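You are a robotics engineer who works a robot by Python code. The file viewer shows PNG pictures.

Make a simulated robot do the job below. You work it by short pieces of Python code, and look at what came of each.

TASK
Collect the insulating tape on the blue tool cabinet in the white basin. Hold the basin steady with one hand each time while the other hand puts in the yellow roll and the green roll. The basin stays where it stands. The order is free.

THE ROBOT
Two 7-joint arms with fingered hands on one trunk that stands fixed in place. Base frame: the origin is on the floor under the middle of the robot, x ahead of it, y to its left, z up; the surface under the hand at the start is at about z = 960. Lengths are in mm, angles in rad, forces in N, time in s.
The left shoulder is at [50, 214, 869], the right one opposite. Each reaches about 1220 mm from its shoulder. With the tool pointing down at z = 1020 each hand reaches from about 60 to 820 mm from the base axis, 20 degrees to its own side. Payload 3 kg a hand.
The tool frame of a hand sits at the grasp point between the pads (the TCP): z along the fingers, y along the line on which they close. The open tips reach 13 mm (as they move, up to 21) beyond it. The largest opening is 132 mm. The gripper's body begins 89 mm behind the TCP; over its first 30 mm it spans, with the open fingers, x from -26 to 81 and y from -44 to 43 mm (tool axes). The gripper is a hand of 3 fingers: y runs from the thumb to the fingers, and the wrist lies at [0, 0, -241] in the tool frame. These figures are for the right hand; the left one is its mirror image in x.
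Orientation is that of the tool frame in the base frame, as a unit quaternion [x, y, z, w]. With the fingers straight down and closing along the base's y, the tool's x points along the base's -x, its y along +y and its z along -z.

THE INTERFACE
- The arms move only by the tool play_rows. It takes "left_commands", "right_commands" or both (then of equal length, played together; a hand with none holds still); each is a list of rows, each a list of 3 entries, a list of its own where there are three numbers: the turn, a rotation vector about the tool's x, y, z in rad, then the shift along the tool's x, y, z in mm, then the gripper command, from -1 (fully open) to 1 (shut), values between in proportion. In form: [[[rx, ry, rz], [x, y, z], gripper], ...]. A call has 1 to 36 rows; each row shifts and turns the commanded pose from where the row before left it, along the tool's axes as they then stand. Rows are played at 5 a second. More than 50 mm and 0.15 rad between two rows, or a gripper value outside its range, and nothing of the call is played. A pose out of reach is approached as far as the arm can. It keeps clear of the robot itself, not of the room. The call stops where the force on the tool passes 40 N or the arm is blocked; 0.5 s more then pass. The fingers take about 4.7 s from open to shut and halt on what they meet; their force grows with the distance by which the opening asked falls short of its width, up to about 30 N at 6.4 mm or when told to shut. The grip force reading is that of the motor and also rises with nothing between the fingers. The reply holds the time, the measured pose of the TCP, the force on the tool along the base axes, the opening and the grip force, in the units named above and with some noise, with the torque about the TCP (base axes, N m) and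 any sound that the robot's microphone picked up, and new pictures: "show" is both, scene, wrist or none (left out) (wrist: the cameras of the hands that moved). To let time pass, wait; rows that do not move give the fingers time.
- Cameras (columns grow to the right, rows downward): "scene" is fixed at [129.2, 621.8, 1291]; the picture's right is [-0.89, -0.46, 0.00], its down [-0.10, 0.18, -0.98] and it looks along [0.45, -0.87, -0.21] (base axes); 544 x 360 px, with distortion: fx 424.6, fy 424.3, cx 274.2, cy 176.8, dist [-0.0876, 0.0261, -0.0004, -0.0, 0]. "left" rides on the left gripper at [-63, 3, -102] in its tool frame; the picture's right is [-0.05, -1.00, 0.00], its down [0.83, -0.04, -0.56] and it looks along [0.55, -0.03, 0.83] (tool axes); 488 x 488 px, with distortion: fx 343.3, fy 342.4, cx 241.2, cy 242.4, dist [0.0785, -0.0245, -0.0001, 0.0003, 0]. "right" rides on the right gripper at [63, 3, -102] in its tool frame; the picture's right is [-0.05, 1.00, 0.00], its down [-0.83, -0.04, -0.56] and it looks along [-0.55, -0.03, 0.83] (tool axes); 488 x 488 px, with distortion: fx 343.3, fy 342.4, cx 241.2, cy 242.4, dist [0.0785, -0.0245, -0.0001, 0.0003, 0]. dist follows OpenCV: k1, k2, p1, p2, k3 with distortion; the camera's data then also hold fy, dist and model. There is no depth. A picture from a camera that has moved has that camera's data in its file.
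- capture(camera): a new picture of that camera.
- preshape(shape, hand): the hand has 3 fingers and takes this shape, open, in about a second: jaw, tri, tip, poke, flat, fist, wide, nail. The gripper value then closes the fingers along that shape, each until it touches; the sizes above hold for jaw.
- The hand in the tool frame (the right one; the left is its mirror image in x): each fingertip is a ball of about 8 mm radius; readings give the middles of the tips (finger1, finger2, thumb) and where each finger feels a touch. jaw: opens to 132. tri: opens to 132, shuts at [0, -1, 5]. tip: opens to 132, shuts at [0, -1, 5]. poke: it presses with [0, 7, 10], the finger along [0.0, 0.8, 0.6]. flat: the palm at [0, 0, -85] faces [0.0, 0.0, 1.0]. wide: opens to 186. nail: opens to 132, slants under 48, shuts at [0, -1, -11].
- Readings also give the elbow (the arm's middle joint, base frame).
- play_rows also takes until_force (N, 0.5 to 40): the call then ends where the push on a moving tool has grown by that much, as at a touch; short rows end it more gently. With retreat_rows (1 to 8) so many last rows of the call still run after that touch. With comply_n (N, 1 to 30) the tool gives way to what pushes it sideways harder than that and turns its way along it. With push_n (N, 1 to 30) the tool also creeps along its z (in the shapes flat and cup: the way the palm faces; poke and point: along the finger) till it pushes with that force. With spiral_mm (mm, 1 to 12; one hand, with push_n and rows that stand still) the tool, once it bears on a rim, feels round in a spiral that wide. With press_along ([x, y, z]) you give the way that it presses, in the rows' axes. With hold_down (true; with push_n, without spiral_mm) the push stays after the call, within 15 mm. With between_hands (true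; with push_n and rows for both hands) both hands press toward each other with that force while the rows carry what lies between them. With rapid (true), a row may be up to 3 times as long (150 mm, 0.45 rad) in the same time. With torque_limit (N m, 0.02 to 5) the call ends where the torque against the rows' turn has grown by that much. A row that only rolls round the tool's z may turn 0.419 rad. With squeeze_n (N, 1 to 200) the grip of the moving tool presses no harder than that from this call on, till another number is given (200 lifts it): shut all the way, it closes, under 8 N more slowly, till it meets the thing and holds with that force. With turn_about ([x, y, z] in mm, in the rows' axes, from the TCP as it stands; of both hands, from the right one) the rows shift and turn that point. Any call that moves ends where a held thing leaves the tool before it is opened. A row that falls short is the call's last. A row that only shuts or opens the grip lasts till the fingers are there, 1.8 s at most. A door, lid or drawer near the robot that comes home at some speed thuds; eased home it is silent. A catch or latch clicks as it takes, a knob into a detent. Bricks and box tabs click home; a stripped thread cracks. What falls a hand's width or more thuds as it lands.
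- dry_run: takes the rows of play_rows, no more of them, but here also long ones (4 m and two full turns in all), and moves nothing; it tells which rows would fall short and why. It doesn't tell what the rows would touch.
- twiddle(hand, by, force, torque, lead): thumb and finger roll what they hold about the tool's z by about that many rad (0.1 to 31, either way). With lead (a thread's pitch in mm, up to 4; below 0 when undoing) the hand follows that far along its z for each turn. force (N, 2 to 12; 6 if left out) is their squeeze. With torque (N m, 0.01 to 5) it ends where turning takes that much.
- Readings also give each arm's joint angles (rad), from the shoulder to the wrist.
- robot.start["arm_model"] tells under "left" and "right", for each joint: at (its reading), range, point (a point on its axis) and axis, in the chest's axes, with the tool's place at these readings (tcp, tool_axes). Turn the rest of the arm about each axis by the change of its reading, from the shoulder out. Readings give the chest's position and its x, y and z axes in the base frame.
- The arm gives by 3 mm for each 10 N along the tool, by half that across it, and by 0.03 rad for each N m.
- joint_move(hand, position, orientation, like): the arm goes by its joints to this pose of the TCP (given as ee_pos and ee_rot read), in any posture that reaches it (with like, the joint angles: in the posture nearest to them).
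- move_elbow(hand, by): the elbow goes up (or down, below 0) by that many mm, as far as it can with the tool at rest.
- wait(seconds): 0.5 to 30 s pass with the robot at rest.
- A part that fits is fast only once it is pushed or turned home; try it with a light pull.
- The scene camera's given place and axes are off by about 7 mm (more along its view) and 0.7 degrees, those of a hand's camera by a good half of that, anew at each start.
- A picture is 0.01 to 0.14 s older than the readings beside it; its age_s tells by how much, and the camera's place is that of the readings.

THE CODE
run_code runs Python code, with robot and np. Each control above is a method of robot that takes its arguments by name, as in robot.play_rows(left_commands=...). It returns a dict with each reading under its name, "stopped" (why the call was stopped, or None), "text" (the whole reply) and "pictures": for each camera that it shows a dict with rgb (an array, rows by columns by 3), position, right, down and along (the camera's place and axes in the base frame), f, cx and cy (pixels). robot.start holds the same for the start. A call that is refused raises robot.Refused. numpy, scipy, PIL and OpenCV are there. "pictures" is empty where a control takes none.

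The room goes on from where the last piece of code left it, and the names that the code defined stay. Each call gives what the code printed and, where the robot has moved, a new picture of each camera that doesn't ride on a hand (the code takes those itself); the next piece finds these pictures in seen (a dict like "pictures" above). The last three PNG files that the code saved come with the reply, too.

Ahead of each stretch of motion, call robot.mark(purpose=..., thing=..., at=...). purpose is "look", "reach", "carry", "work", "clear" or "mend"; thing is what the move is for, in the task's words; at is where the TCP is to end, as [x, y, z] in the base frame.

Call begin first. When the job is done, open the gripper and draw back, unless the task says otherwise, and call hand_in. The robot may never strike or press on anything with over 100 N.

Request:
begin()

```text
The code runs in /workdir/runs/start0.
clock: 0.0
left_ee_pos: [430.1, 71.7, 1221.2]
left_ee_rot: [0.094, 0.996, 0.001, 0.0]
left_wrist_force: [-0.1, -0.4, 0.2]
left_ft_torque: [0.01, 0.05, 0.0]
left_grip_width: 132.0
left_grasp_force: 0.0
left_shape: jaw
left_fingertips: [[-11.9, 74.0, 4.8], [12.9, 73.8, 4.4], [0.0, -75.5, 4.3]]
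left_joint angles: [-0.447, 0.019, 0.047, 0.3, -0.098, 0.627, 1.794]
left_elbow: [201.5, 171.3, 1505.9]
right_ee_pos: [372.3, -228.5, 1220.4]
right_ee_rot: [0.094, 0.996, 0.0, 0.0]
right_wrist_force: [0.3, -0.4, 0.5]
right_ft_torque: [0.01, 0.01, 0.0]
right_grip_width: 131.8
right_grasp_force: 0.0
right_shape: jaw
right_fingertips: [[12.2, 74.5, 4.4], [-12.4, 74.6, 5.4], [0.1, -74.3, 3.9]]
right_joint angles: [-0.089, -0.054, 0.07, 0.363, -0.145, 0.616, -1.311]
right_elbow: [120.9, -244.3, 1509.7]
chest position: [0.2, 0.6, 953.1]
chest axes: [[1.0, 0.0, 0.0], [0.0, 1.0, 0.0], [0.0, 0.0, 1.0]]
at 0 s; pictures: scene
```

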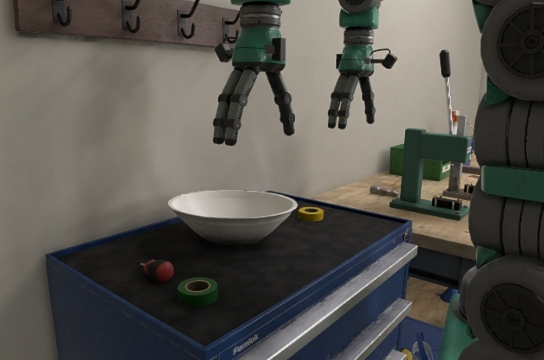

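```python
from PIL import Image
import cv2
print(robot.start.keys())
print(robot.start['arm_model'])
P={}
for c in ['scene','left','right']:
    r=robot.capture(camera=c)
    print(r.keys())
    p=r['pictures'][c]; P[c]=p
    print({k:v for k,v in p.items() if k!='rgb'})
    im=Image.fromarray(p['rgb']); s=3 if c=='scene' else 2
    im.resize((im.width*s,im.height*s),Image.LANCZOS).save(f'{c}0.png')
```

```text
dict_keys(['stopped', 'text', 'clock', 'left_ee_pos', 'left_ee_rot', 'left_wrist_force', 'left_ft_torque', 'left_grip_width', 'left_grasp_force', 'left_shape', 'left_fingertips', 'left_joint angles', 'left_elbow', 'right_ee_pos', 'right_ee_rot', 'right_wrist_force', 'right_ft_torque', 'right_grip_width', 'right_grasp_force', 'right_shape', 'right_fingertips', 'right_joint angles', 'right_elbow', 'chest position', 'chest axes', 'pictures', 'arm_model'])
{'left': {'at': [-0.44628, 0.02007, 0.0466, 0.30055, -0.09756, 0.62588, 1.7942], 'range': [[-2.46091, 2.46091], [-0.41888, 0.64577], [-0.62832, 0.62832], [-0.29671, 0.64577], [-2.86234, 2.86234], [-0.68068, 0.68068], [-3.00197, 3.00197]], 'point': [[50.0, 213.8, -85.0], [54.1, 211.8, 151.4], [63.8, 211.1, 302.6], [200.3, 172.3, 551.2], [266.5, 143.4, 574.0], [430.3, 72.0, 508.7], [430.3, 72.0, 448.7]], 'axis': [[0.0, 0.0, 1.0], [1.295, 2.7061, 0.0], [-1.8008, 0.8618, 0.1199], [1.6991, 3.6022, -0.3711], [-0.8738, 0.381, -0.3022], [1.1991, 2.75, 0.0002], [-0.0002, 0.0, 1.0]], 'slides': [False, False, False, False, False, False, False], 'tcp': [430.4, 72.0, 267.3], 'tool_axes': [[-0.9824, 0.1867, -0.0001], [0.1867, 0.9824, 0.0], [0.0002, 0.0, -1.0]]}, 'right': {'at': [-0.08954, -0.05358, 0.07034, 0.3625, -0.14469, 0.61697, -1.31092], 'range': [[-2.46091, 2.46091], [-0.41888, 0.64577], [-0.62832, 0.62832], [-0.29671, 0.64577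], [-2.86234, 2.86234], [-0.68068, 0.68068], [-3.00197, 3.00197]], 'point': [[50.0, -213.7, -85.0], [37.9, -214.8, 151.0], [14.3, -222.3, 300.4], [121.5, -246.3, 556.5], [194.1, -241.0, 577.4], [371.9, -228.2, 508.7], [371.9, -228.2, 448.7]], 'axis': [[0.0, 0.0, -1.0], [-0.2683, 2.988, 0.0], [1.9664, 0.1766, 0.3197], [-0.4436, 3.9365, 0.5541], [0.9586, 0.0691, 0.2763], [-0.2158, 2.9922, 0.0], [0.0, 0.0, -1.0]], 'slides': [False, False, False, False, False, False, False], 'tcp': [371.8, -228.2, 267.3], 'tool_axes': [[-0.9824, 0.1867, 0.0], [0.1867, 0.9824, 0.0], [0.0, 0.0, -1.0]]}}
dict_keys(['stopped', 'text', 'taken', 'pictures'])
{'position': array([ 129.2,  621.8, 1291. ]), 'right': array([-0.8856, -0.4645,  0.    ]), 'down': array([-0.0962,  0.1834, -0.9783]), 'along': array([ 0.4545, -0.8664, -0.2071]), 'f': 424.6, 'cx': 274.2, 'cy': 176.8, 'fy': 424.3, 'dist': array([-0.0876,  0.0261, -0.0004, -0.    ,  0.    ]), 'model': 'radial', 'age_s': 0.024}
dict_keys(['stopped', 'text', 'taken', 'pictures'])
{'position': array([ 491.9,   63. , 1322.8]), 'right': array([-1.349e-01, -9.909e-01, -5.000e-04]), 'down': array([-0.8245,  0.112 ,  0.5548]), 'along': array([-0.5496,  0.0753, -0.832 ]), 'f': 343.3, 'cx': 241.2, 'cy': 242.4, 'fy': 342.4, 'dist': array([ 0.0785, -0.0245, -0.0001,  0.0003,  0.    ]), 'model': 'radial', 'age_s': 0.057}
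dict_keys(['stopped', 'text', 'taken', 'pictures'])
{'position': array([ 310.5, -213.4, 1323.2]), 'right': array([2.385e-01, 9.712e-01, 8.000e-04]), 'down': array([ 0.8076, -0.1987,  0.5553]), 'along': array([ 0.5395, -0.1318, -0.8317]), 'f': 343.3, 'cx': 241.2, 'cy': 242.4, 'fy': 342.4, 'dist': array([ 0.0785, -0.0245, -0.0001,  0.0003,  0.    ]), 'model': 'radial', 'age_s': 0.053}
at 0 s; pictures: scene0.png, left0.png, right0.png
```

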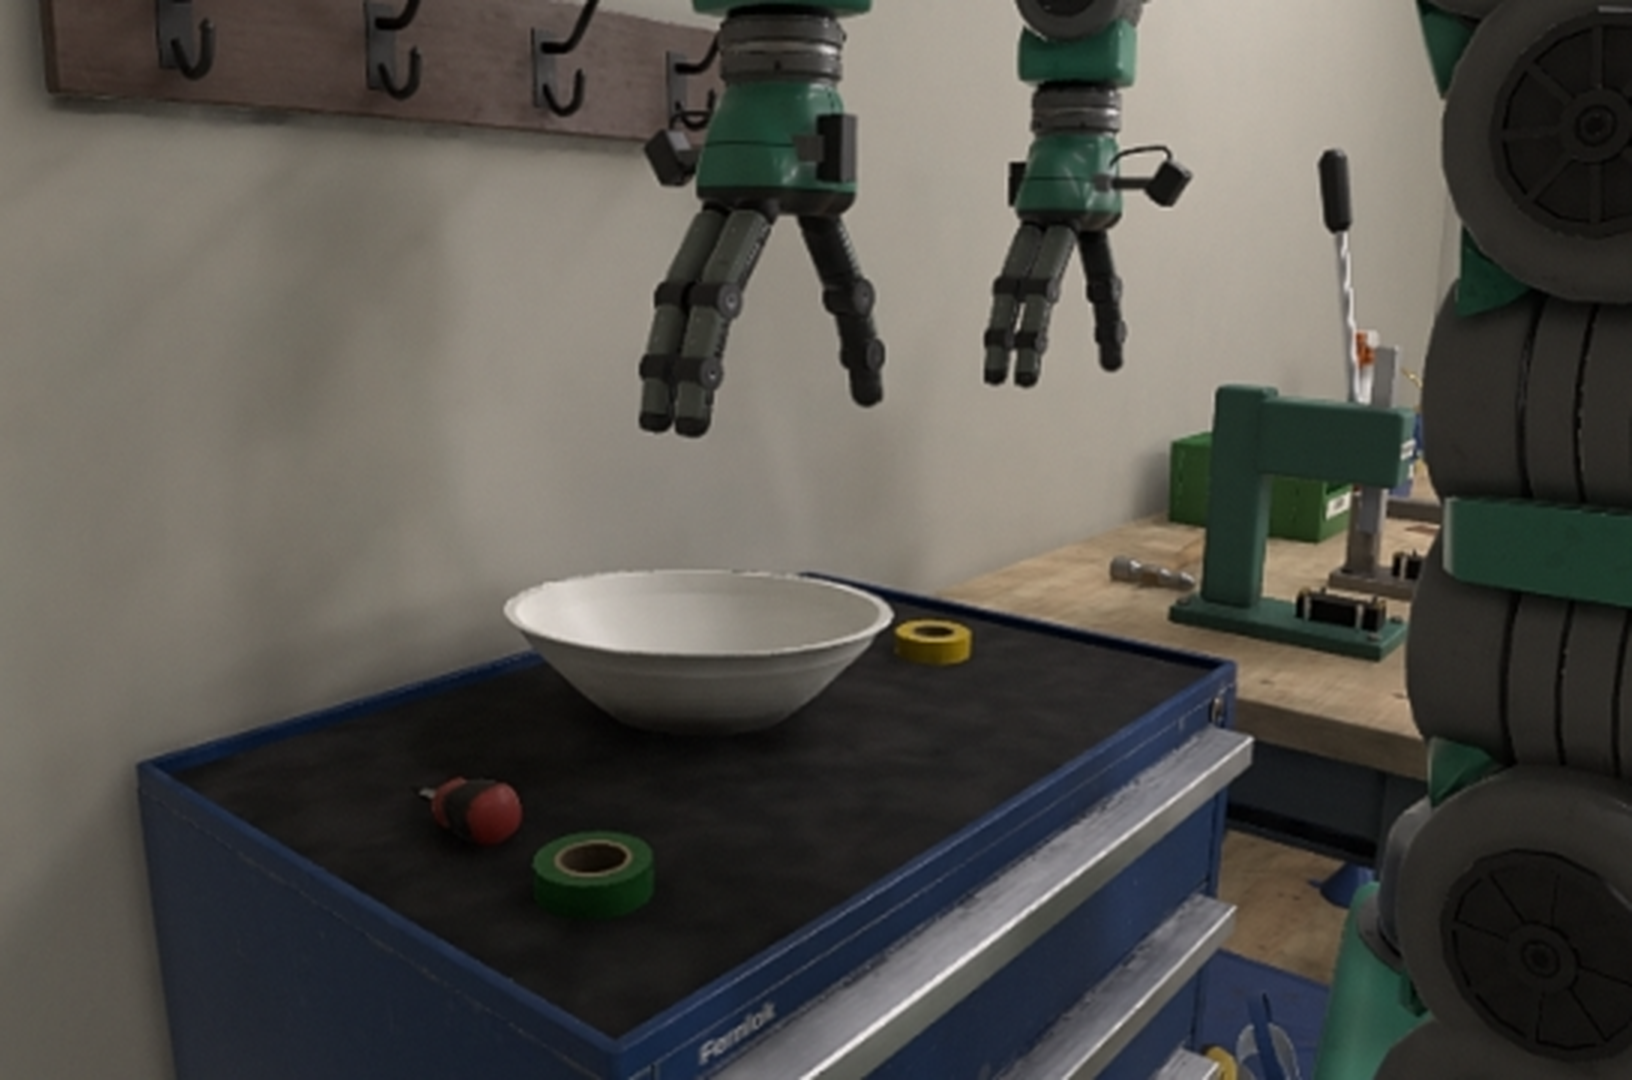

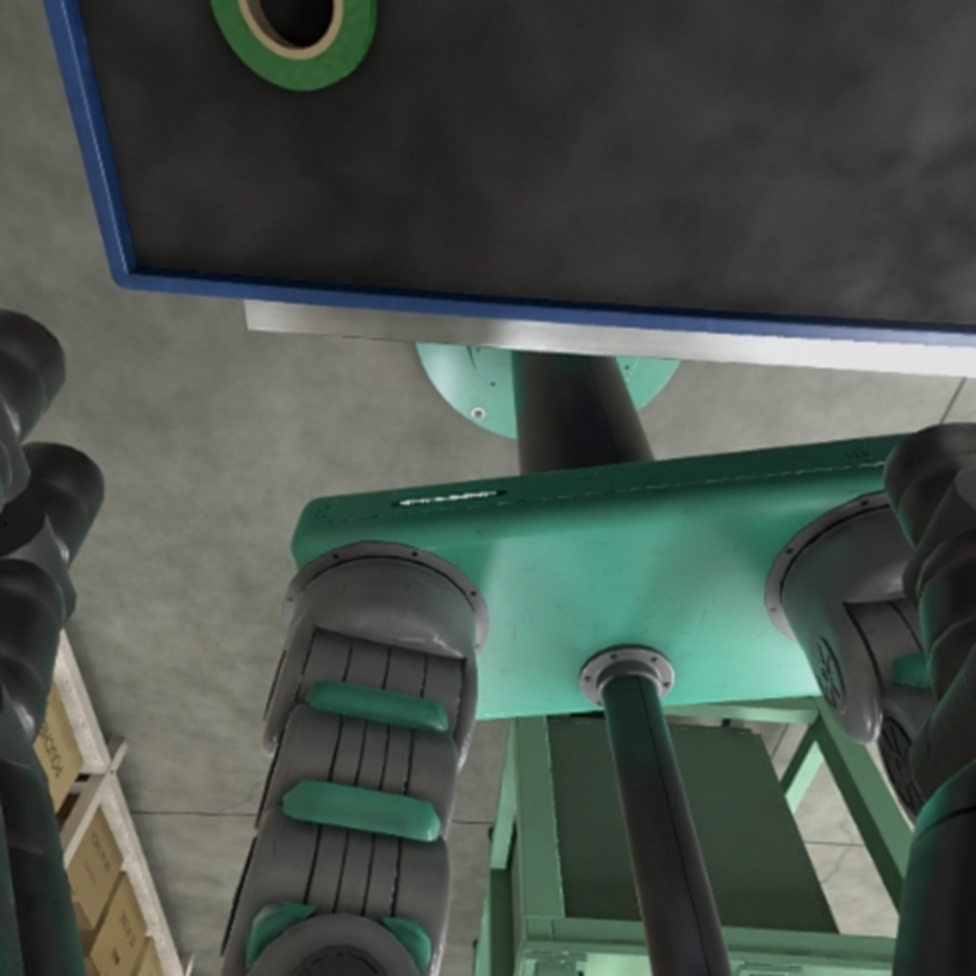

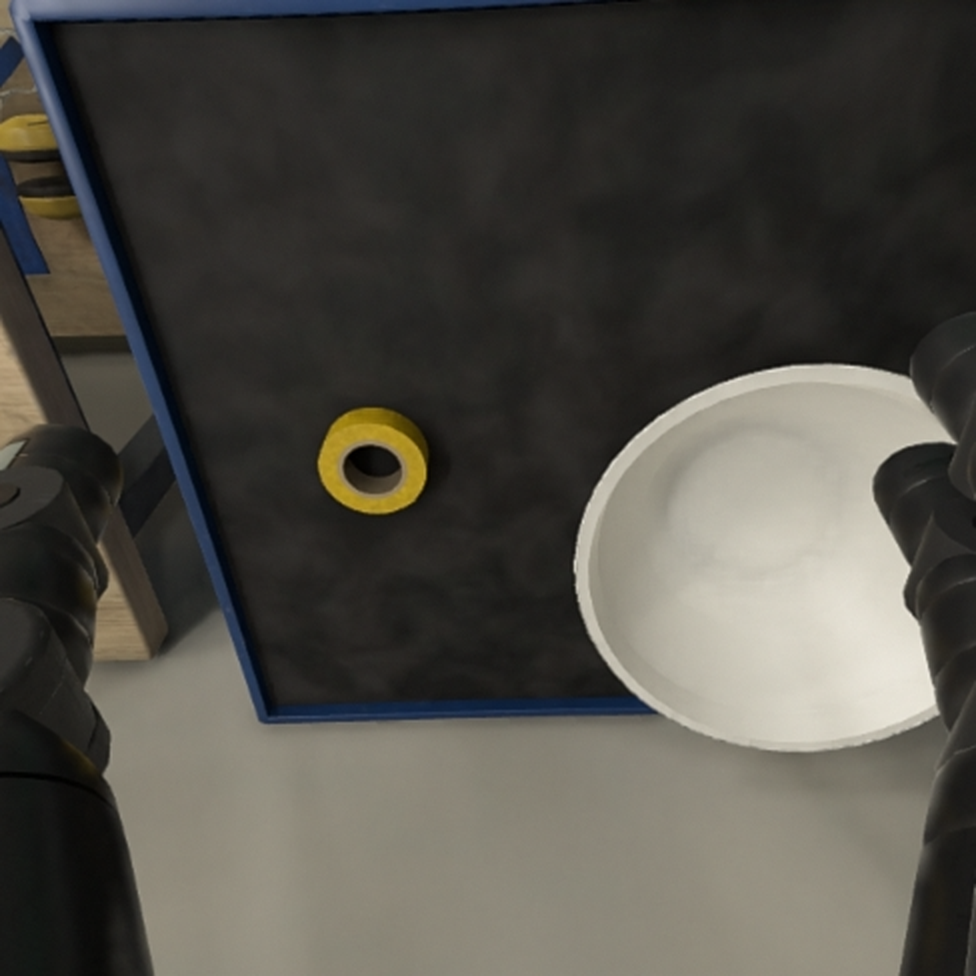

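```python
from scipy.spatial.transform import Rotation as Rot
from scipy.optimize import least_squares
def KD(p): return np.array([[p['f'],0,p['cx']],[0,p['fy'],p['cy']],[0,0,1.]]), np.array(p['dist'],float)
def ray(p,u,v):
    K,D=KD(p)
    xy=cv2.undistortPointsIter(np.array([[[u,v]]],float),K,D,None,None,(3,50,1e-9))[0,0]
    d=xy[0]*p['right']+xy[1]*p['down']+p['along']
    return d/np.linalg.norm(d)
def onz(p,u,v,z):
    d=ray(p,u,v); o=p['position']; return o+d*(z-o[2])/d[2]
def proj(p,X):
    X=np.atleast_2d(np.array(X,float))-p['position']
    C=np.stack([X@p['right'],X@p['down'],X@p['along']],1)
    K,D=KD(p)
    return cv2.projectPoints(C,np.zeros(3),np.zeros(3),K,D)[0][:,0]
def tri(obs):
    A=np.zeros((3,3));b=np.zeros(3)
    for p,u,v in obs:
        d=ray(p,u,v);M=np.eye(3)-np.outer(d,d);A+=M;b+=M@p['position']
    X=np.linalg.solve(A,b)
    return X,[np.linalg.norm(np.cross(X-p['position'],ray(p,u,v))) for p,u,v in obs]
def S(u,v): return (P['scene'],(u+.5)/3-.5,(v+.5)/3-.5)
def R_(u,v): return (P['right'],(u+.5)/2-.5,(v+.5)/2-.5)
def L_(u,v): return (P['left'],(u+.5)/2-.5,(v+.5)/2-.5)
np.set_printoptions(precision=1,suppress=True)
print('yellow top',tri([S(934,630),R_(372,469)]))
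print('green top',tri([S(593,855),L_(291,5)]))
print('corner right near',tri([S(1232,662),R_(25,8)]))
print('corner right far',tri([S(806,574),R_(262,721)]))
print('corner left near',tri([S(617,1050),L_(122,281)]))
for n,o in dict(yl=R_(318,468),yr=R_(427,468),yb=R_(374,514),yt=R_(370,423)).items(): print(n,onz(*o,979))
for n,o in dict(gl=S(534,858),gr=S(653,855),gc=S(593,855),gl2=L_(210,0),gr2=L_(377,5),gb=L_(305,91)).items(): print(n,onz(*o,979))
rimR=[(574,570),(583,520),(610,465),(660,415),(720,383),(780,366),(830,363),(880,369),(585,630),(620,681),(670,720),(730,743),(800,752),(860,746),(920,725)]
rimS=[(504,610),(530,588),(600,573),(700,569),(800,577),(870,594),(893,613),(860,639),(790,653),(700,657),(600,650),(530,631)]
def res(x):
    out=[]
    for u,v in rimR:
        X=onz(*R_(u,v),x[2]); out.append(np.hypot(X[0]-x[0],X[1]-x[1])-x[3])
    t=np.linspace(0,2*np.pi,720)
    C=proj(P['scene'],np.stack([x[0]+x[3]*np.cos(t),x[1]+x[3]*np.sin(t),x[2]+0*t],1))
    for u,v in rimS:
        _,a,b=S(u,v); out.append(np.min(np.hypot(C[:,0]-a,C[:,1]-b))*1.6)
    return out
f=least_squares(res,[520,0,1040,120],diff_step=1e-3);print(f.x,f.fun)
print('screwdriver',onz(*S(495,812),977),onz(*S(415,790),970))
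print('basin base',onz(*S(690,735),960))
```

```text
yellow top (array([ 512.7, -325.3,  987.4]), [np.float64(9.582214816499846), np.float64(9.582214816499743)])
green top (array([509.5, 139.9, 991.7]), [np.float64(6.176068581747577), np.float64(6.176068581747522)])
corner right near (array([ 278.3, -384.9,  982.8]), [np.float64(10.256180308666037), np.float64(10.25618030866617)])
corner right far (array([ 726.5, -492.7,  972.3]), [np.float64(9.342775096058102), np.float64(9.342775096057986)])
corner left near (array([411.7, 256.3, 978.7]), [np.float64(3.7113513105823475), np.float64(3.711351310582281)])
yl [ 498.6 -359.5  979. ]
yr [ 513.9 -297.2  979. ]
yb [ 538.5 -338.5  979. ]
yt [ 477.1 -319.9  979. ]
gl [557.8 139.6 979. ]
gr [503.7 105.9 979. ]
gc [532.2 121.4 979. ]
gl2 [510.2 170.4 979. ]
gr2 [500.6 104.9 979. ]
gb [476. 142. 979.]
[ 586.4  -96.2 1057.5  132.3] [  1.4   5.6   9.8  10.5   7.1   2.1  -4.  -11.3  -4.   -8.1  -6.7  -2.9
   1.9   2.8  -2.3  11.7   7.8   2.    2.6   5.4   7.1   9.3   4.5   4.9
   5.6   4.6   0.1]
screwdriver [619.7 101.3 977. ] [696.9  89.1 970. ]
basin base [613.  -94.6 960. ]
at 0 s; pictures: none, as the robot has not moved
```

```python
def avg(c,n=6):
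    ps=[robot.capture(camera=c)['pictures'][c] for _ in range(n)]
    p=dict(ps[-1]); p['rgb']=np.mean([q['rgb'].astype(float) for q in ps],0).round().astype(np.uint8)
    for k in ['position','right','down','along']: p[k]=np.mean([q[k] for q in ps],0)
    return p
for c in P: P[c]=avg(c)
from PIL import ImageDraw
def crop(p,box,s,name,pts=None,gamma=1.0):
    a=(255*(p['rgb']/255.)**gamma).astype(np.uint8)
    im=Image.fromarray(a).crop(box); im=im.resize((im.width*s,im.height*s),Image.BICUBIC)
    d=ImageDraw.Draw(im)
    if pts is not None:
        for u,v in pts:
            x=(u-box[0]+.5)*s-.5;y=(v-box[1]+.5)*s-.5
            d.ellipse([x-2,y-2,x+2,y+2],fill=(255,0,255))
    im.save(name); return im
def tips(r,h):
    R=Rot.from_quat(r[h+'_ee_rot']); return np.array(r[h+'_ee_pos'])+R.apply(np.array(r[h+'_fingertips']))
T0=np.vstack([tips(robot.start,'left'),tips(robot.start,'right')])
print(T0,proj(P['scene'],T0))
crop(P['scene'],(200,90,390,160),8,'a.png',proj(P['scene'],T0),0.7)
crop(P['scene'],(155,175,425,255),6,'b.png',None,0.7)
crop(P['scene'],(35,240,235,360),7,'c.png',None,0.7)
```

```text
[[ 455.6  142.2 1216.5]
 [ 431.2  146.6 1216.9]
 [ 416.    -2.5 1216.7]
 [ 374.3 -153.  1216. ]
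 [ 398.4 -157.5 1215. ]
 [ 358.3 -301.5 1216.5]] [[225.7 142.8]
 [239.1 143.9]
 [296.4 133.9]
 [349.9 127.9]
 [338.5 127.7]
 [377.9 122.5]]
at 0 s; pictures: a.png, b.png, c.png
```

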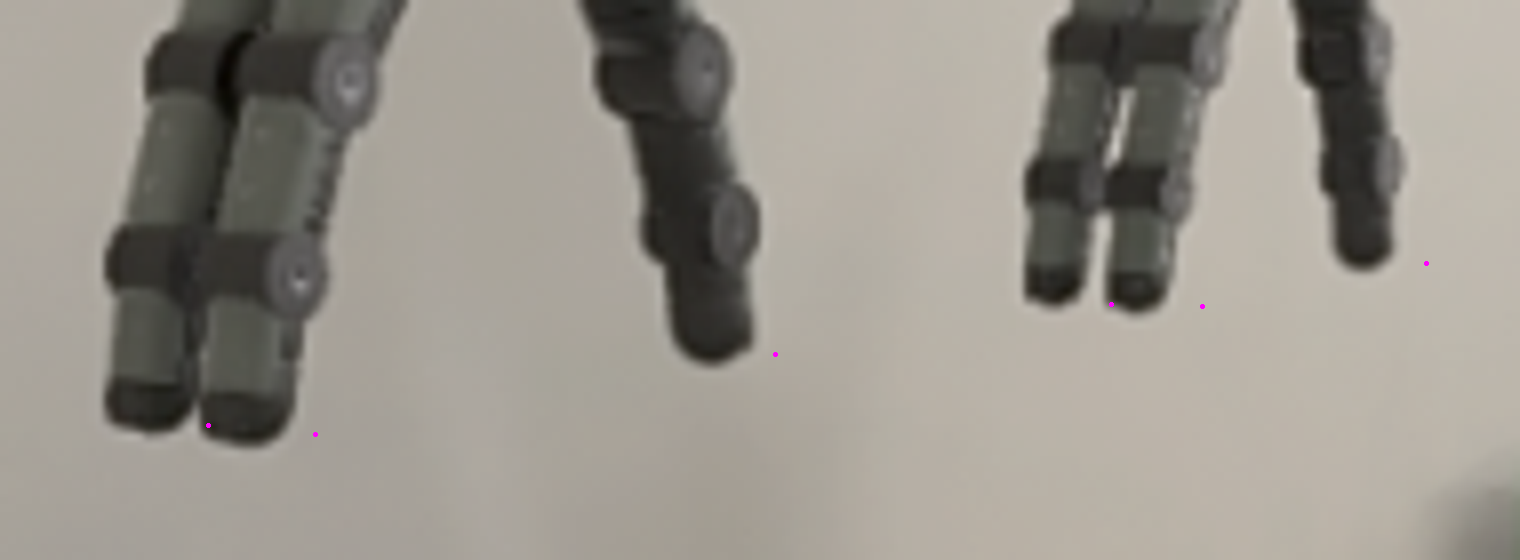

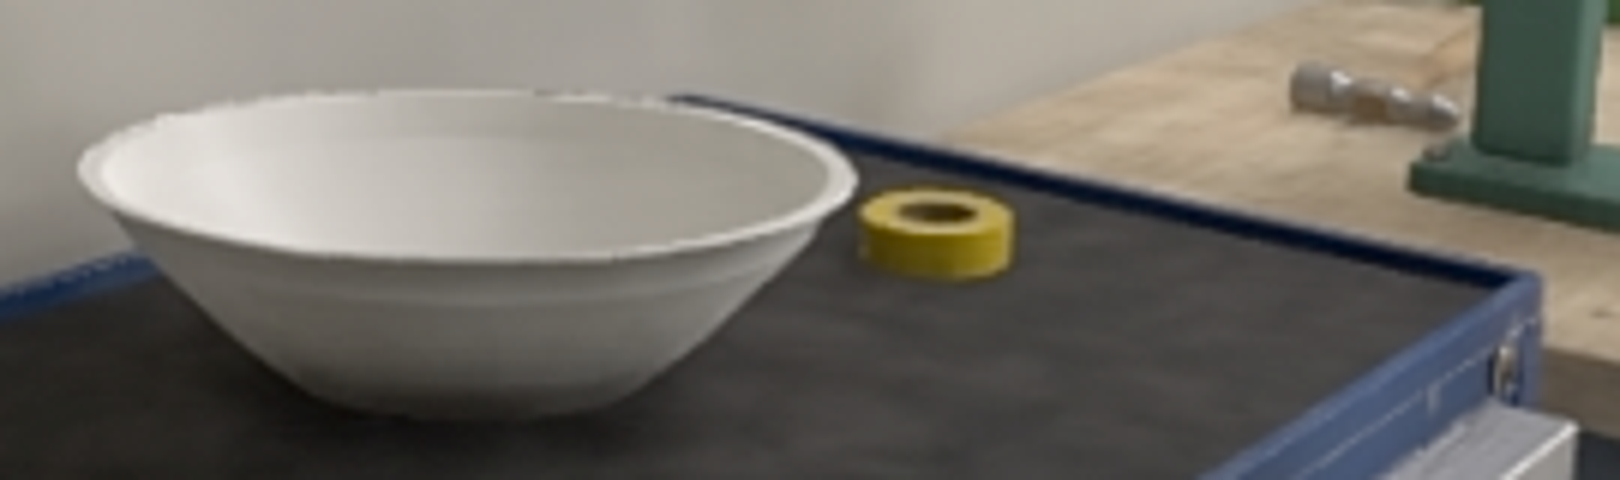

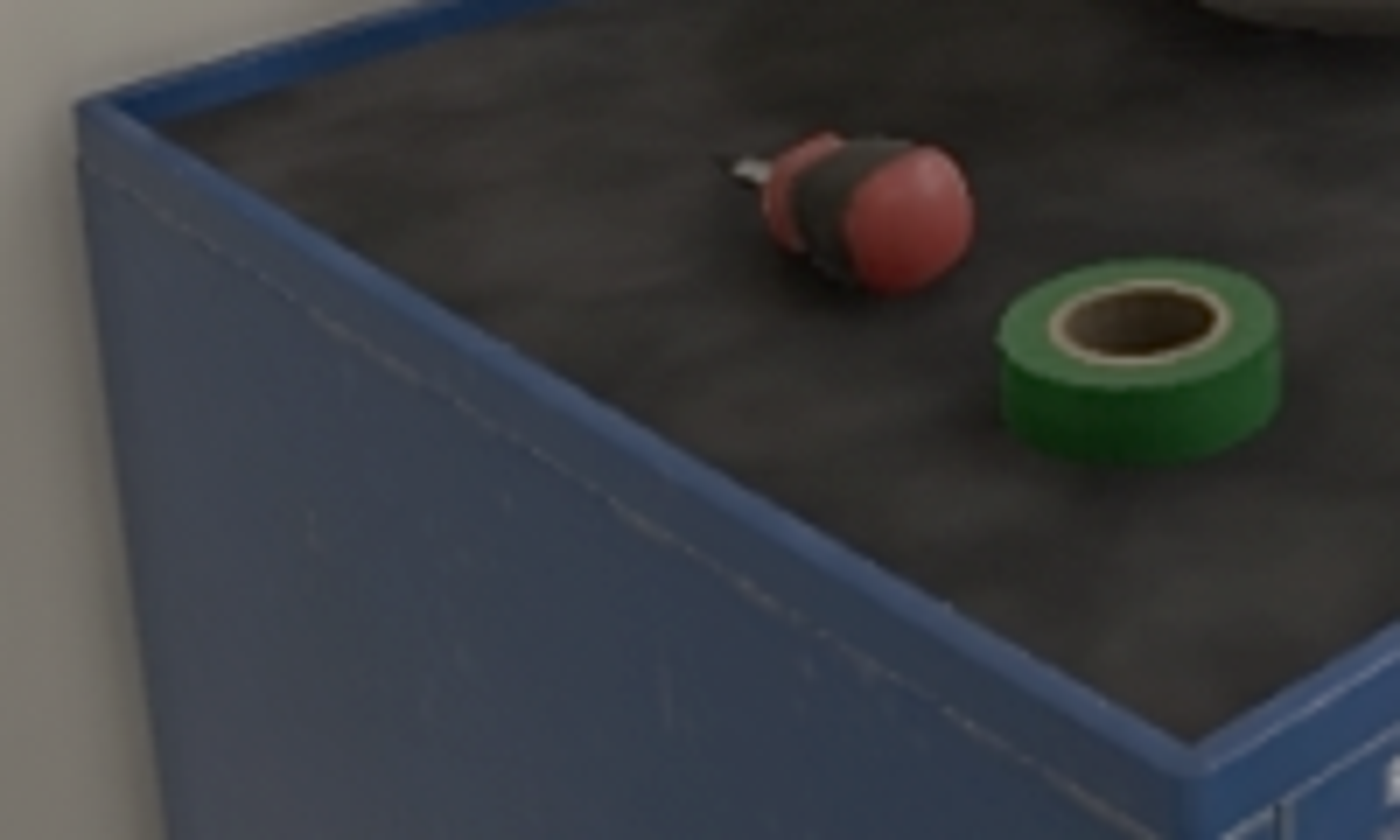

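```python
def un(box,s,pts): return [((u+.5)/s-.5+box[0],(v+.5)/s-.5+box[1]) for u,v in pts]
tipS=np.array(un((200,90),8,[(150,390),(247,402),(711,326),(1137,279),(1054,273),(1363,241)]))
rimS2=un((155,175),6,[(77,168),(110,133),(200,106),(330,91),(470,88),(620,94),(760,119),(830,148),(859,181),(830,211),(740,243),(600,263),(470,266),(330,260),(200,240),(115,208)])
yS=un((155,175),6,[(860,213),(1014,213),(937,186),(937,238)])
gS=un((35,240),7,[(997,332),(1282,318),(1145,258),(1130,389),(1050,277),(1240,277),(1040,376),(1230,370)])
rimR2=un((0,0),2,rimR)
yR=un((0,0),2,[(318,468),(427,468),(374,514),(370,423),(334,499),(412,500)])
gL=un((0,0),2,[(210,0),(377,5),(305,91),(232,50),(270,82),(345,76),(370,42)])
def adj(p,x):
    q=dict(p);R=Rot.from_rotvec(x[3:6]*np.pi/180)
    q['position']=p['position']+x[:3]
    for k in ['right','down','along']: q[k]=R.apply(p[k])
    return q
tt=np.linspace(0,2*np.pi,361)
def circ(c): return np.stack([c[0]+c[3]*np.cos(tt),c[1]+c[3]*np.sin(tt),c[2]+0*tt],1)
def cres(p,c,pts):
    C=proj(p,circ(c));out=[]
    for q in pts:
        i=np.argmin(np.hypot(*((C[:-1]+C[1:])/2-q).T));t=C[i+1]-C[i];t/=np.linalg.norm(t);w=np.array(q)-C[i]
        out.append(t[0]*w[1]-t[1]*w[0])
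    return np.array(out)
cS=[un((155,175),6,[(1530,275)])[0],un((155,175),6,[(690,96)])[0],un((35,240),7,[(1193,760)])[0],un((35,240),7,[(92,103)])[0]]
cR=un((0,0),2,[(25,8),(263,719)]);cL=un((0,0),2,[(122,280)])
def corners(k):
    a=np.array([np.cos(k[3]*np.pi/180),np.sin(k[3]*np.pi/180),0]);b=np.array([-a[1],a[0],0]);o=np.array(k[:3])
    return np.array([o,o+a*k[4],o+b*k[5],o+a*k[4]+b*k[5]])
def res(x):
    s=adj(P['scene'],x[0:6]);r=adj(P['right'],x[6:12]);l=adj(P['left'],x[12:18])
    B=x[18:22];Y=x[22:26];G=x[26:30];Cn=corners(x[30:36])
    o=[x[0:3]/7,x[3:6]/.6,x[6:9]/3,x[9:12]/.35,x[12:15]/3,x[15:18]/.35]
    o+=[(proj(s,T0)-tipS).ravel()/.7,cres(s,B,rimS2)/.6,cres(r,B,rimR2)/.7,cres(s,Y,yS)/.5,cres(r,Y,yR)/.6,cres(s,G,gS)/.5,cres(l,G,gL)/.6]
    o+=[(proj(s,Cn)-cS).ravel()/1.2,(proj(r,Cn[:2])-cR).ravel()/1.5,(proj(l,Cn[2])-cL).ravel()/1.5]
    return np.concatenate(o)
x0=np.r_[np.zeros(18),570,-90,1055,128,508,-325,982,31,505,138,982,31,278,-385,975,-11,450,650]
f=least_squares(res,x0);x=f.x
print(x[:18].reshape(3,6));print('B',x[18:22],'Y',x[22:26],'G',x[26:30],x[30:]);print(f.fun)
print(np.sqrt(np.diag(np.linalg.inv(f.jac.T@f.jac)))[18:])
XC=x.copy();SC=adj(P['scene'],x[:6]);RC=adj(P['right'],x[6:12])
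print(corners(x[30:]))
```

```text
[[-2.2  1.5 -6.6 -0.4  0.8 -0.9]
 [ 5.8  3.  10.2 -2.8  1.5 -0.3]
 [-1.9 -3.  -4.5 -0.4  0.1  0.2]]
B [ 591.8 -112.8 1046.4  130.6] Y [ 509.2 -348.3  980.6   33.1] G [505.3 130.8 979.4  32.4] [ 261.3 -419.9  970.6  -12.1  463.6  683.6]
[ -0.3   0.2  -0.9  -0.7   1.4  -1.4   1.9   1.    3.4  -8.1   4.2  -0.7
  -0.6  -1.   -1.5  -1.2   0.4   0.5  -1.   -1.7   0.8  -2.1   0.2  -0.3
   0.4   1.5  -0.9   2.   -0.    1.8   4.9   3.6   0.6  -1.8  -3.3  -2.9
  -2.2  -0.3   4.7   2.6   0.3  -1.4  -2.7  -2.7  -2.1  -0.9  -3.4   0.9
   6.6   9.    6.8   2.4  -4.2 -12.9  -6.8  -6.8  -2.4   1.3   4.3   4.4
   0.4  -0.3   0.3   1.2   1.6  -0.5   1.5  -0.   -0.9   1.   -1.6  -1.2
  -0.9   0.2  -0.2   0.1  -1.4  -0.4  -0.   -0.    1.3  -0.2   1.3   0.3
  -1.1   0.5   4.   -0.   -0.2  -0.3   0.9  -0.4  -2.9  -2.3   1.4   1.4
  -1.4  -2.6   0.6   0.2]
[2.2 2.8 1.6 0.9 2.3 3.9 2.3 0.4 2.  2.4 2.1 0.4 1.9 4.5 2.6 0.2 5.3 4.7]
[[ 261.3 -419.9  970.6]
 [ 714.6 -517.3  970.6]
 [ 404.9  248.5  970.6]
 [ 858.2  151.1  970.6]]
at 0 s; pictures: none, as the robot has not moved
```

```python
def circ(c):
    if len(c)==4: return np.stack([c[0]+c[3]*np.cos(tt),c[1]+c[3]*np.sin(tt),c[2]+0*tt],1)
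    a=c[5]*np.pi/180;u=c[3]*np.cos(tt);v=c[4]*np.sin(tt)
    return np.stack([c[0]+u*np.cos(a)-v*np.sin(a),c[1]+u*np.sin(a)+v*np.cos(a),c[2]+0*tt],1)
def res(x):
    s=adj(P['scene'],x[0:6]);r=adj(P['right'],x[6:12]);l=adj(P['left'],x[12:18])
    B=np.r_[x[18:22],x[36:38]];Y=x[22:26];G=x[26:30];Cn=corners(x[30:36])
    o=[x[0:3]/7,x[3:6]/.6,x[6:9]/3,x[9:12]/.35,x[12:15]/3,x[15:18]/.35]
    o+=[(proj(s,T0)-tipS).ravel()/.7,cres(s,B,rimS2)/.6,cres(r,B,rimR2)/.7,cres(s,Y,yS)/.5,cres(r,Y,yR)/.6,cres(s,G,gS)/.5,cres(l,G,gL)/.6]
    o+=[(proj(s,Cn)-cS).ravel()/1.2,(proj(r,Cn[:2])-cR).ravel()/1.5,(proj(l,Cn[2])-cL).ravel()/1.5]
    return np.concatenate(o)
f=least_squares(res,np.r_[x0,140,-11]);x=f.x
print(x[:18].reshape(3,6));print('B',x[18:22],x[36:],'Y',x[22:26],'G',x[26:30],x[30:36]);print(f.fun)
print(np.sqrt(np.diag(np.linalg.inv(f.jac.T@f.jac)))[18:])
XC=x.copy();SC=adj(P['scene'],x[:6]);RC=adj(P['right'],x[6:12])
print(corners(x[30:36]))
B=np.r_[x[18:22],x[36:38]];Y=x[22:26];G=x[26:30]
crop(RC,(260,160,488,400),5,'a.png',proj(RC,circ(B))[::10])
crop(SC,(155,175,425,255),6,'b.png',proj(SC,circ(B))[::10],0.7)
```

```text
[[-7.3  4.   2.1  0.3  0.8 -0.6]
 [ 0.7 -0.6 -4.4 -0.3  0.2 -0. ]
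 [-1.9 -0.5 -3.5 -0.2  0.2  0.1]]
B [ 596.8 -111.9 1041.9  112. ] [140.  -70.6] Y [ 503.3 -329.5  980.3   31.6] G [505.2 135.1 979.5  32.5] [ 266.8 -394.9  971.   -12.   447.9  663.8]
[-1.   0.6  0.3  0.4  1.4 -1.   0.2 -0.2 -1.5 -0.8  0.7 -0.1 -0.6 -0.2
 -1.2 -0.5  0.5  0.2 -0.6  0.2  0.9 -0.1  0.1 -0.1  0.4  0.4 -0.8  0.9
  0.3 -0.3 -0.7  0.7  0.7  0.2 -0.2  0.4  0.  -0.7  0.1 -0.2  0.4  0.8
  0.4  0.6  0.3 -1.1  0.3 -0.7 -0.   0.3 -0.1  0.4  0.  -0.5  1.  -0.3
 -0.3 -0.8 -0.1  0.7  0.5  0.7  0.7  1.5  1.2 -0.6  0.7  0.1 -0.6  0.5
 -1.4 -1.  -0.6 -0.1 -0.5  0.  -1.7 -0.7 -0.   0.1  1.4 -0.3  1.4  0.3
 -1.1  0.6  1.  -0.1 -0.4 -0.4 -0.2  0.3  0.3 -0.3  0.3  0.4 -0.3 -0.2
  0.   0.2]
[2.4 2.9 1.6 1.  2.3 3.9 2.3 0.4 2.  2.4 2.2 0.4 1.9 4.5 2.6 0.2 5.5 4.7
 1.1 1.1]
[[ 266.8 -394.9  971. ]
 [ 704.9 -488.   971. ]
 [ 404.7  254.3  971. ]
 [ 842.9  161.3  971. ]]
at 0 s; pictures: a.png, b.png
```

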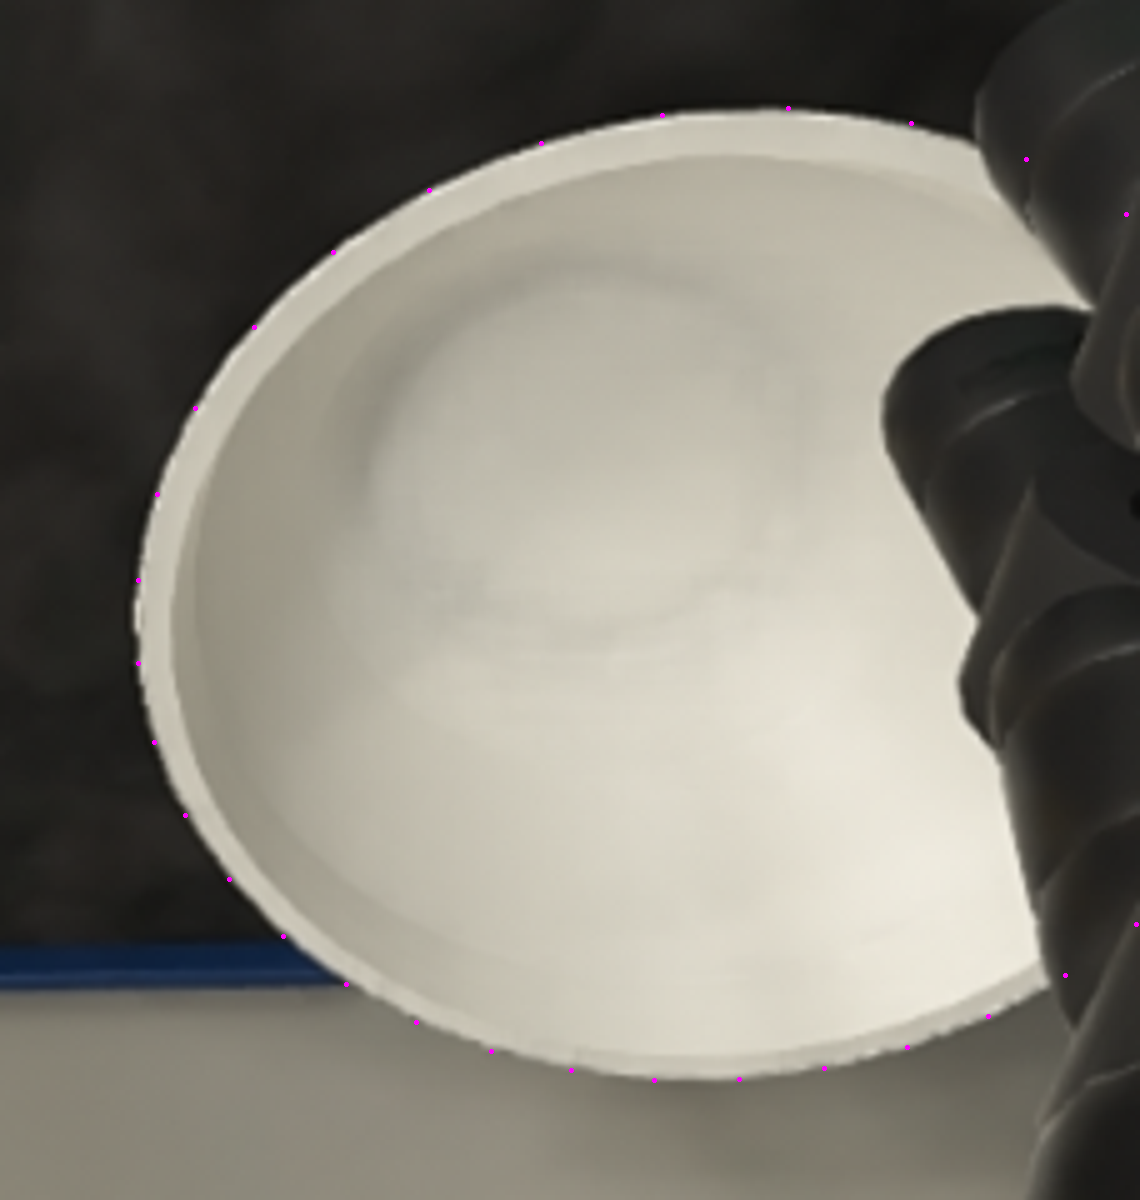

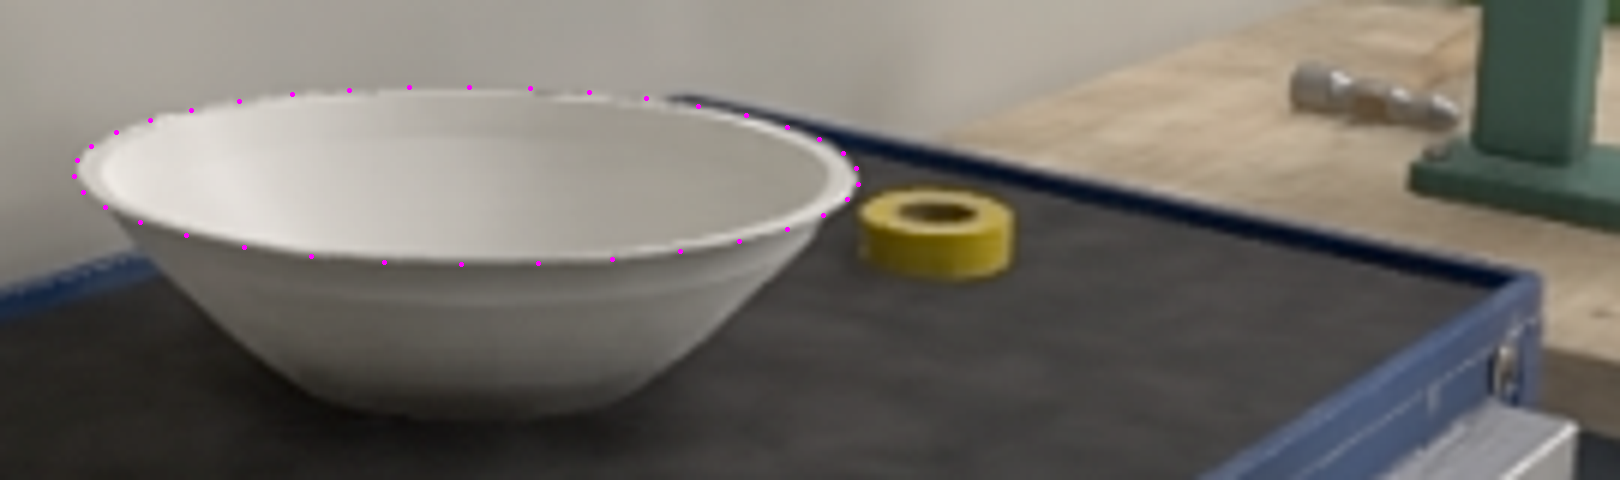

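```python
box=(160,180,305,255);s=11
im=crop(SC,box,s,'a.png',None,0.5)
d=ImageDraw.Draw(im)
for z,k in [(1036,.915),(1020,.83),(1000,.70),(980,.56),(965,.43),(961,.36)]:
    C=proj(SC,circ([B[0],B[1],z,B[3]*k,B[4]*k,B[5]]))[::6]
    for u,v in C:
        X=(u-box[0]+.5)*s-.5;Y_=(v-box[1]+.5)*s-.5;d.ellipse([X-1.5,Y_-1.5,X+1.5,Y_+1.5],fill=(255,0,255))
im.save('a.png')
a=RC['rgb'].astype(float).mean(2);a=np.clip((a-150)/(235-150),0,1)*255
q=dict(RC);q['rgb']=np.repeat(a[:,:,None],3,2).astype(np.uint8)
crop(q,(280,170,488,390),5,'b.png',np.vstack([proj(RC,circ([B[0],B[1],z,B[3]*k,B[4]*k,B[5]]))[::10] for z,k in [(964,.36),(968,.45)]]))
# hooks: on the wall plane
Cn=corners(XC[30:36]);n=np.array([np.cos(np.radians(-12)),np.sin(np.radians(-12)),0])
for off in [10,50]:
  for u,v in [(50,95),(170,60),(380,80),(545,100),(680,115)]:
    dd=ray(SC,(u+.5)/3-.5,(v+.5)/3-.5);t=((Cn[1]-SC['position'])@n+off)/(dd@n);print(off,SC['position']+t*dd)
print('screwdriver',onz(SC,*S(495,812)[1:],977),onz(SC,*S(415,790)[1:],970))
```

```text
10 [ 854.9  169.4 1379.6]
10 [ 840.    99.4 1405.6]
10 [ 809.7  -43.3 1406.5]
10 [ 779.7 -184.4 1404.9]
10 [ 749.3 -327.3 1405.1]
50 [ 891.   146.9 1383.8]
50 [ 875.4   73.4 1411.1]
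50 [ 843.5  -76.2 1412.1]
50 [ 812.1 -224.3 1410.4]
50 [ 780.2 -374.3 1410.6]
screwdriver [591.1 113.8 977. ] [664.7 102.8 970. ]
at 0 s; pictures: a.png, b.png
```

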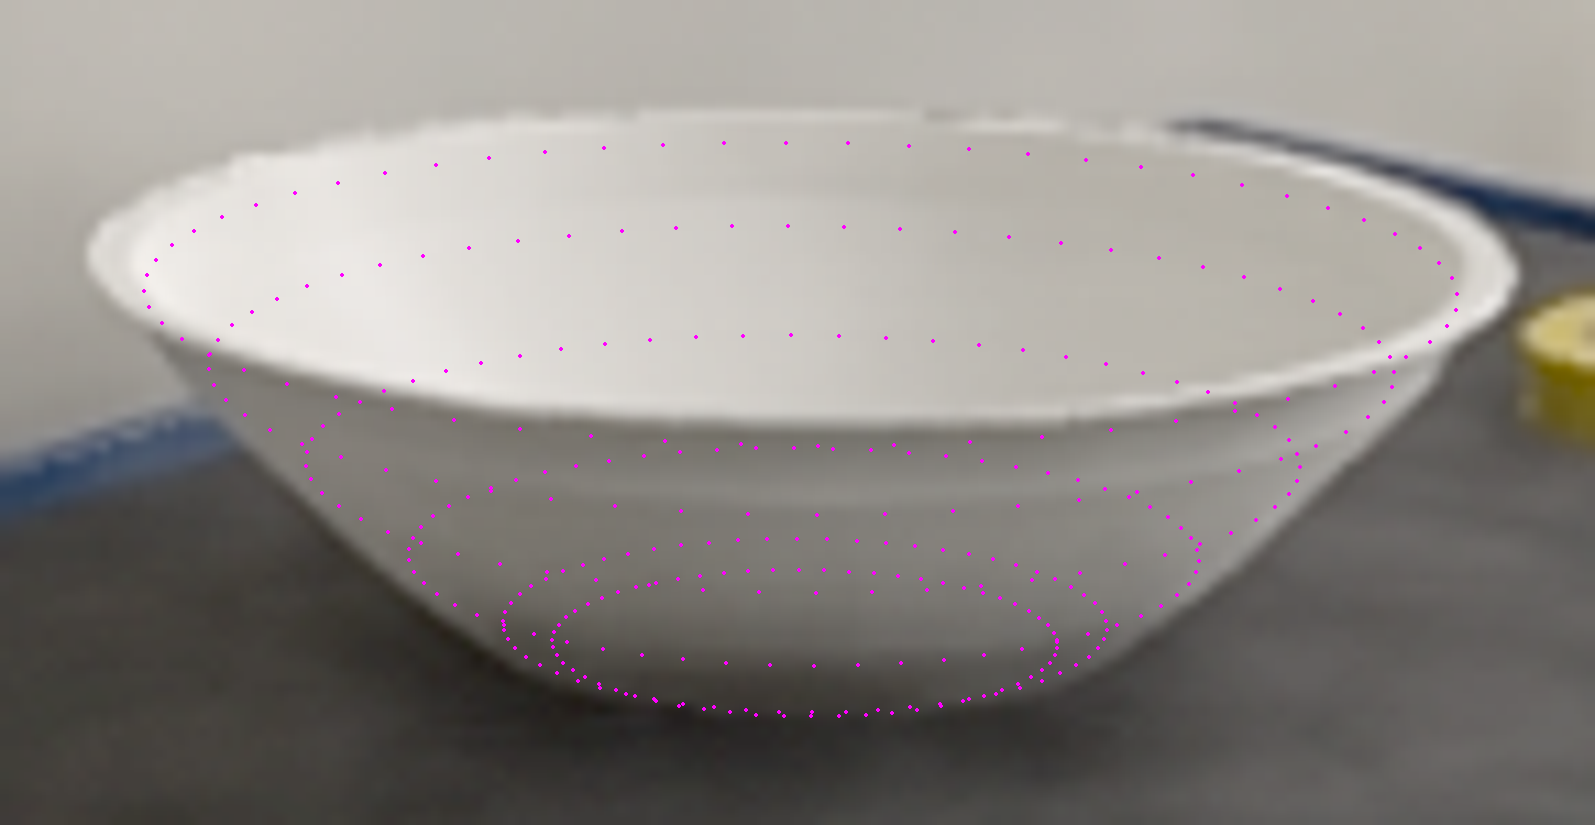

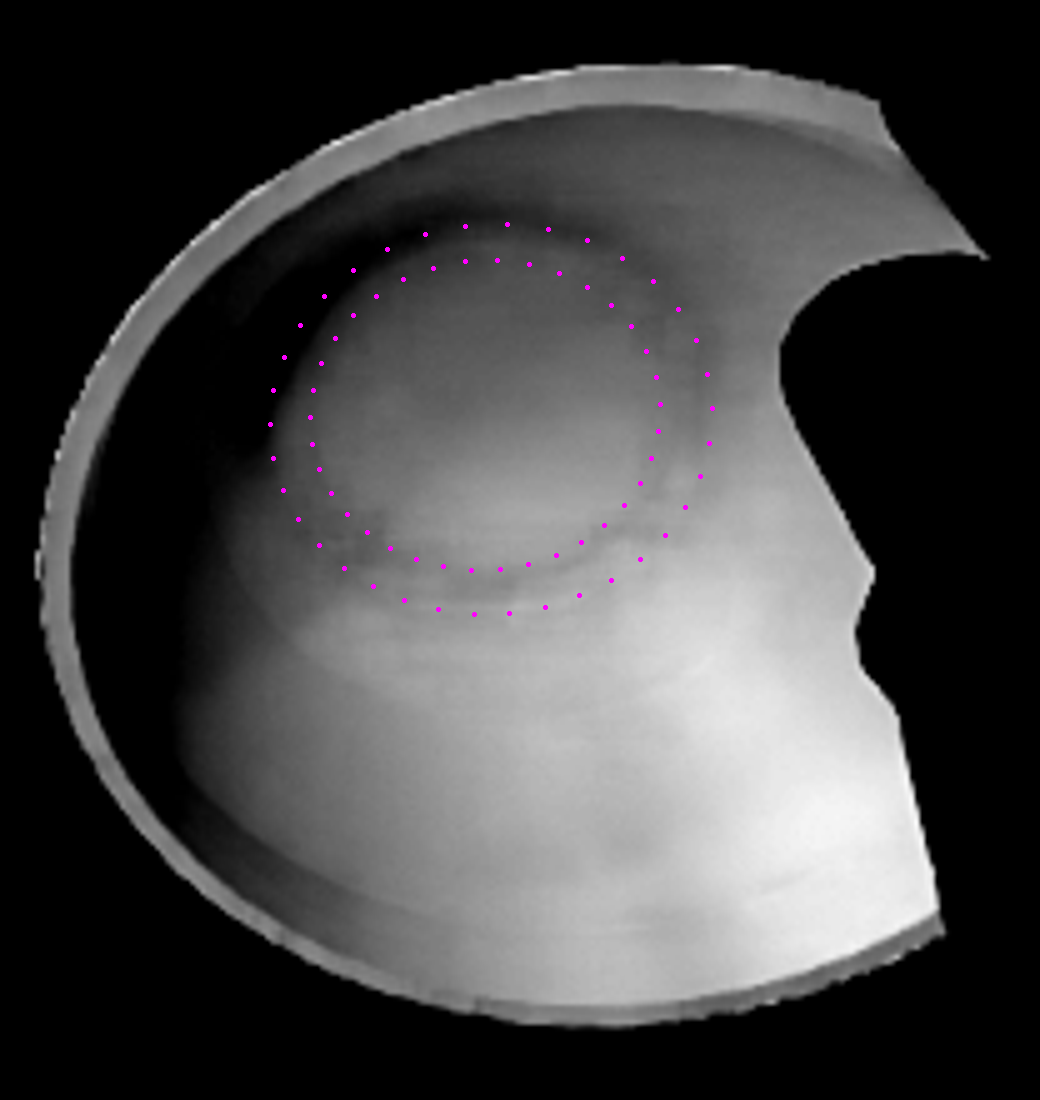

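```python
from scipy.spatial.transform import Slerp
from scipy.interpolate import CubicSpline, PchipInterpolator
ez=np.array([0,0,1.])
def axes(B):
    a=np.radians(B[5]);eS=-np.array([np.cos(a),np.sin(a),0]);eL=np.array([eS[1],-eS[0],0]);return eS,eL
eS,eL=axes(B);print(eS*100,eL*100)
def Ryz(y,z): return Rot.from_matrix(np.stack([np.cross(y,z),y,z],1))
def Rtilt(t):
    t=np.radians(t);return Ryz(np.cos(t)*eS-np.sin(t)*ez,-np.sin(t)*eS-np.cos(t)*ez)
def gv(w): return float(np.clip(1-2*w/132,-1,1))
last=robot.start
CMD={h:[np.array(last[h+'_ee_pos']),Rot.from_quat(last[h+'_ee_rot'])] for h in ['left','right']}
def torows(p0,R0,poses):
    rows=[]
    for p,R,w in poses:
        rows.append([(R0.inv()*R).as_rotvec().tolist(),R0.inv().apply(p-p0).tolist(),gv(w)]);p0,R0=p,R
    return rows
def ease(n): 
    u=np.arange(1,n+1)/n;return u*u*(3-2*u)
def bez(ctrl,s):
    c=np.array(ctrl,float)
    def ev(u):
        q=c.copy()
        while len(q)>1:q=q[:-1]*(1-u)+q[1:]*u
        return q[0]
    U=np.linspace(0,1,200);Q=np.array([ev(u) for u in U]);L=np.r_[0,np.cumsum(np.linalg.norm(np.diff(Q,axis=0),axis=1))]
    return [ev(np.interp(a*L[-1],L,U)) for a in s]
def path(h,ctrl,R1,w,n,r0=0,r1=1):
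    p0,R0=CMD[h];s=ease(n);ps=bez([p0]+list(ctrl),s);sl=Slerp([0,1],Rot.concatenate([R0,R1]))
    return [(p,sl(float(np.clip((a-r0)/(r1-r0),0,1))),w(a) if callable(w) else w) for p,a in zip(ps,s)]
def dry(h,poses):
    print(robot.dry_run(**{h+'_commands':torows(*CMD[h],poses)})['text'])
def play(h,poses,**k):
    global last
    last=robot.play_rows(**{h+'_commands':torows(*CMD[h],poses)},**k)
    mp,mR=np.array(last[h+'_ee_pos']),Rot.from_quat(last[h+'_ee_rot'])
    print(last['text']);print('err',mp-poses[-1][0],np.degrees((mR*poses[-1][1].inv()).as_rotvec()))
    CMD[h]=[mp,mR] if last['stopped'] else [poses[-1][0],poses[-1][1]]
    return last
Bc=np.array([B[0],B[1],0])
RL=Rtilt(32);RR=Rtilt(-32);RD=Rtilt(0)
holdL=Bc+94.5*eS+1022*ez-4.5*RL.apply(ez);holdR=Bc-94.5*eS+1022*ez-4.5*RR.apply(ez)
preL=holdL-55*RL.apply(ez);preR=holdR-55*RR.apply(ez)
print(holdL,preL,holdR,preR)
dry('left',[(preL,RL,45),(holdL,RL,45),(preL,RL,45),(np.r_[G[:2],1040],RD,90),(np.r_[G[:2],977],RD,90),(np.r_[G[:2],1090],RD,90),(Bc-35*eL+1090*ez,RD,90),(Bc-35*eL+990*ez,RD,90)])
dry('right',[(np.r_[Y[:2],1040],RD,90),(np.r_[Y[:2],977],RD,90),(np.r_[Y[:2],1090],RD,90),(Bc+30*eL+1090*ez,RD,90),(Bc+30*eL+988*ez,RD,90),(Bc+30*eL+1090*ez,RD,90),(preR,RR,45),(holdR,RR,45)])
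```

```text
[-33.2  94.3  -0. ] [94.3 33.2  0. ]
[ 564.6  -20.5 1025.8] [ 555.     7.  1072.5] [ 629.  -203.3 1025.8] [ 638.7 -230.8 1072.5]
every row is in reach
left fingertips at the last pose, as now bent (base frame): [[551.0, -50.0, 985.0], [528.0, -58.0, 985.0], [589.0, -194.0, 986.0]]
every row is in reach
right fingertips at the last pose, as now bent (base frame): [[596.0, -145.0, 1061.0], [618.0, -137.0, 1061.0], [649.0, -261.0, 983.0]]
at 0 s; pictures: scene
```

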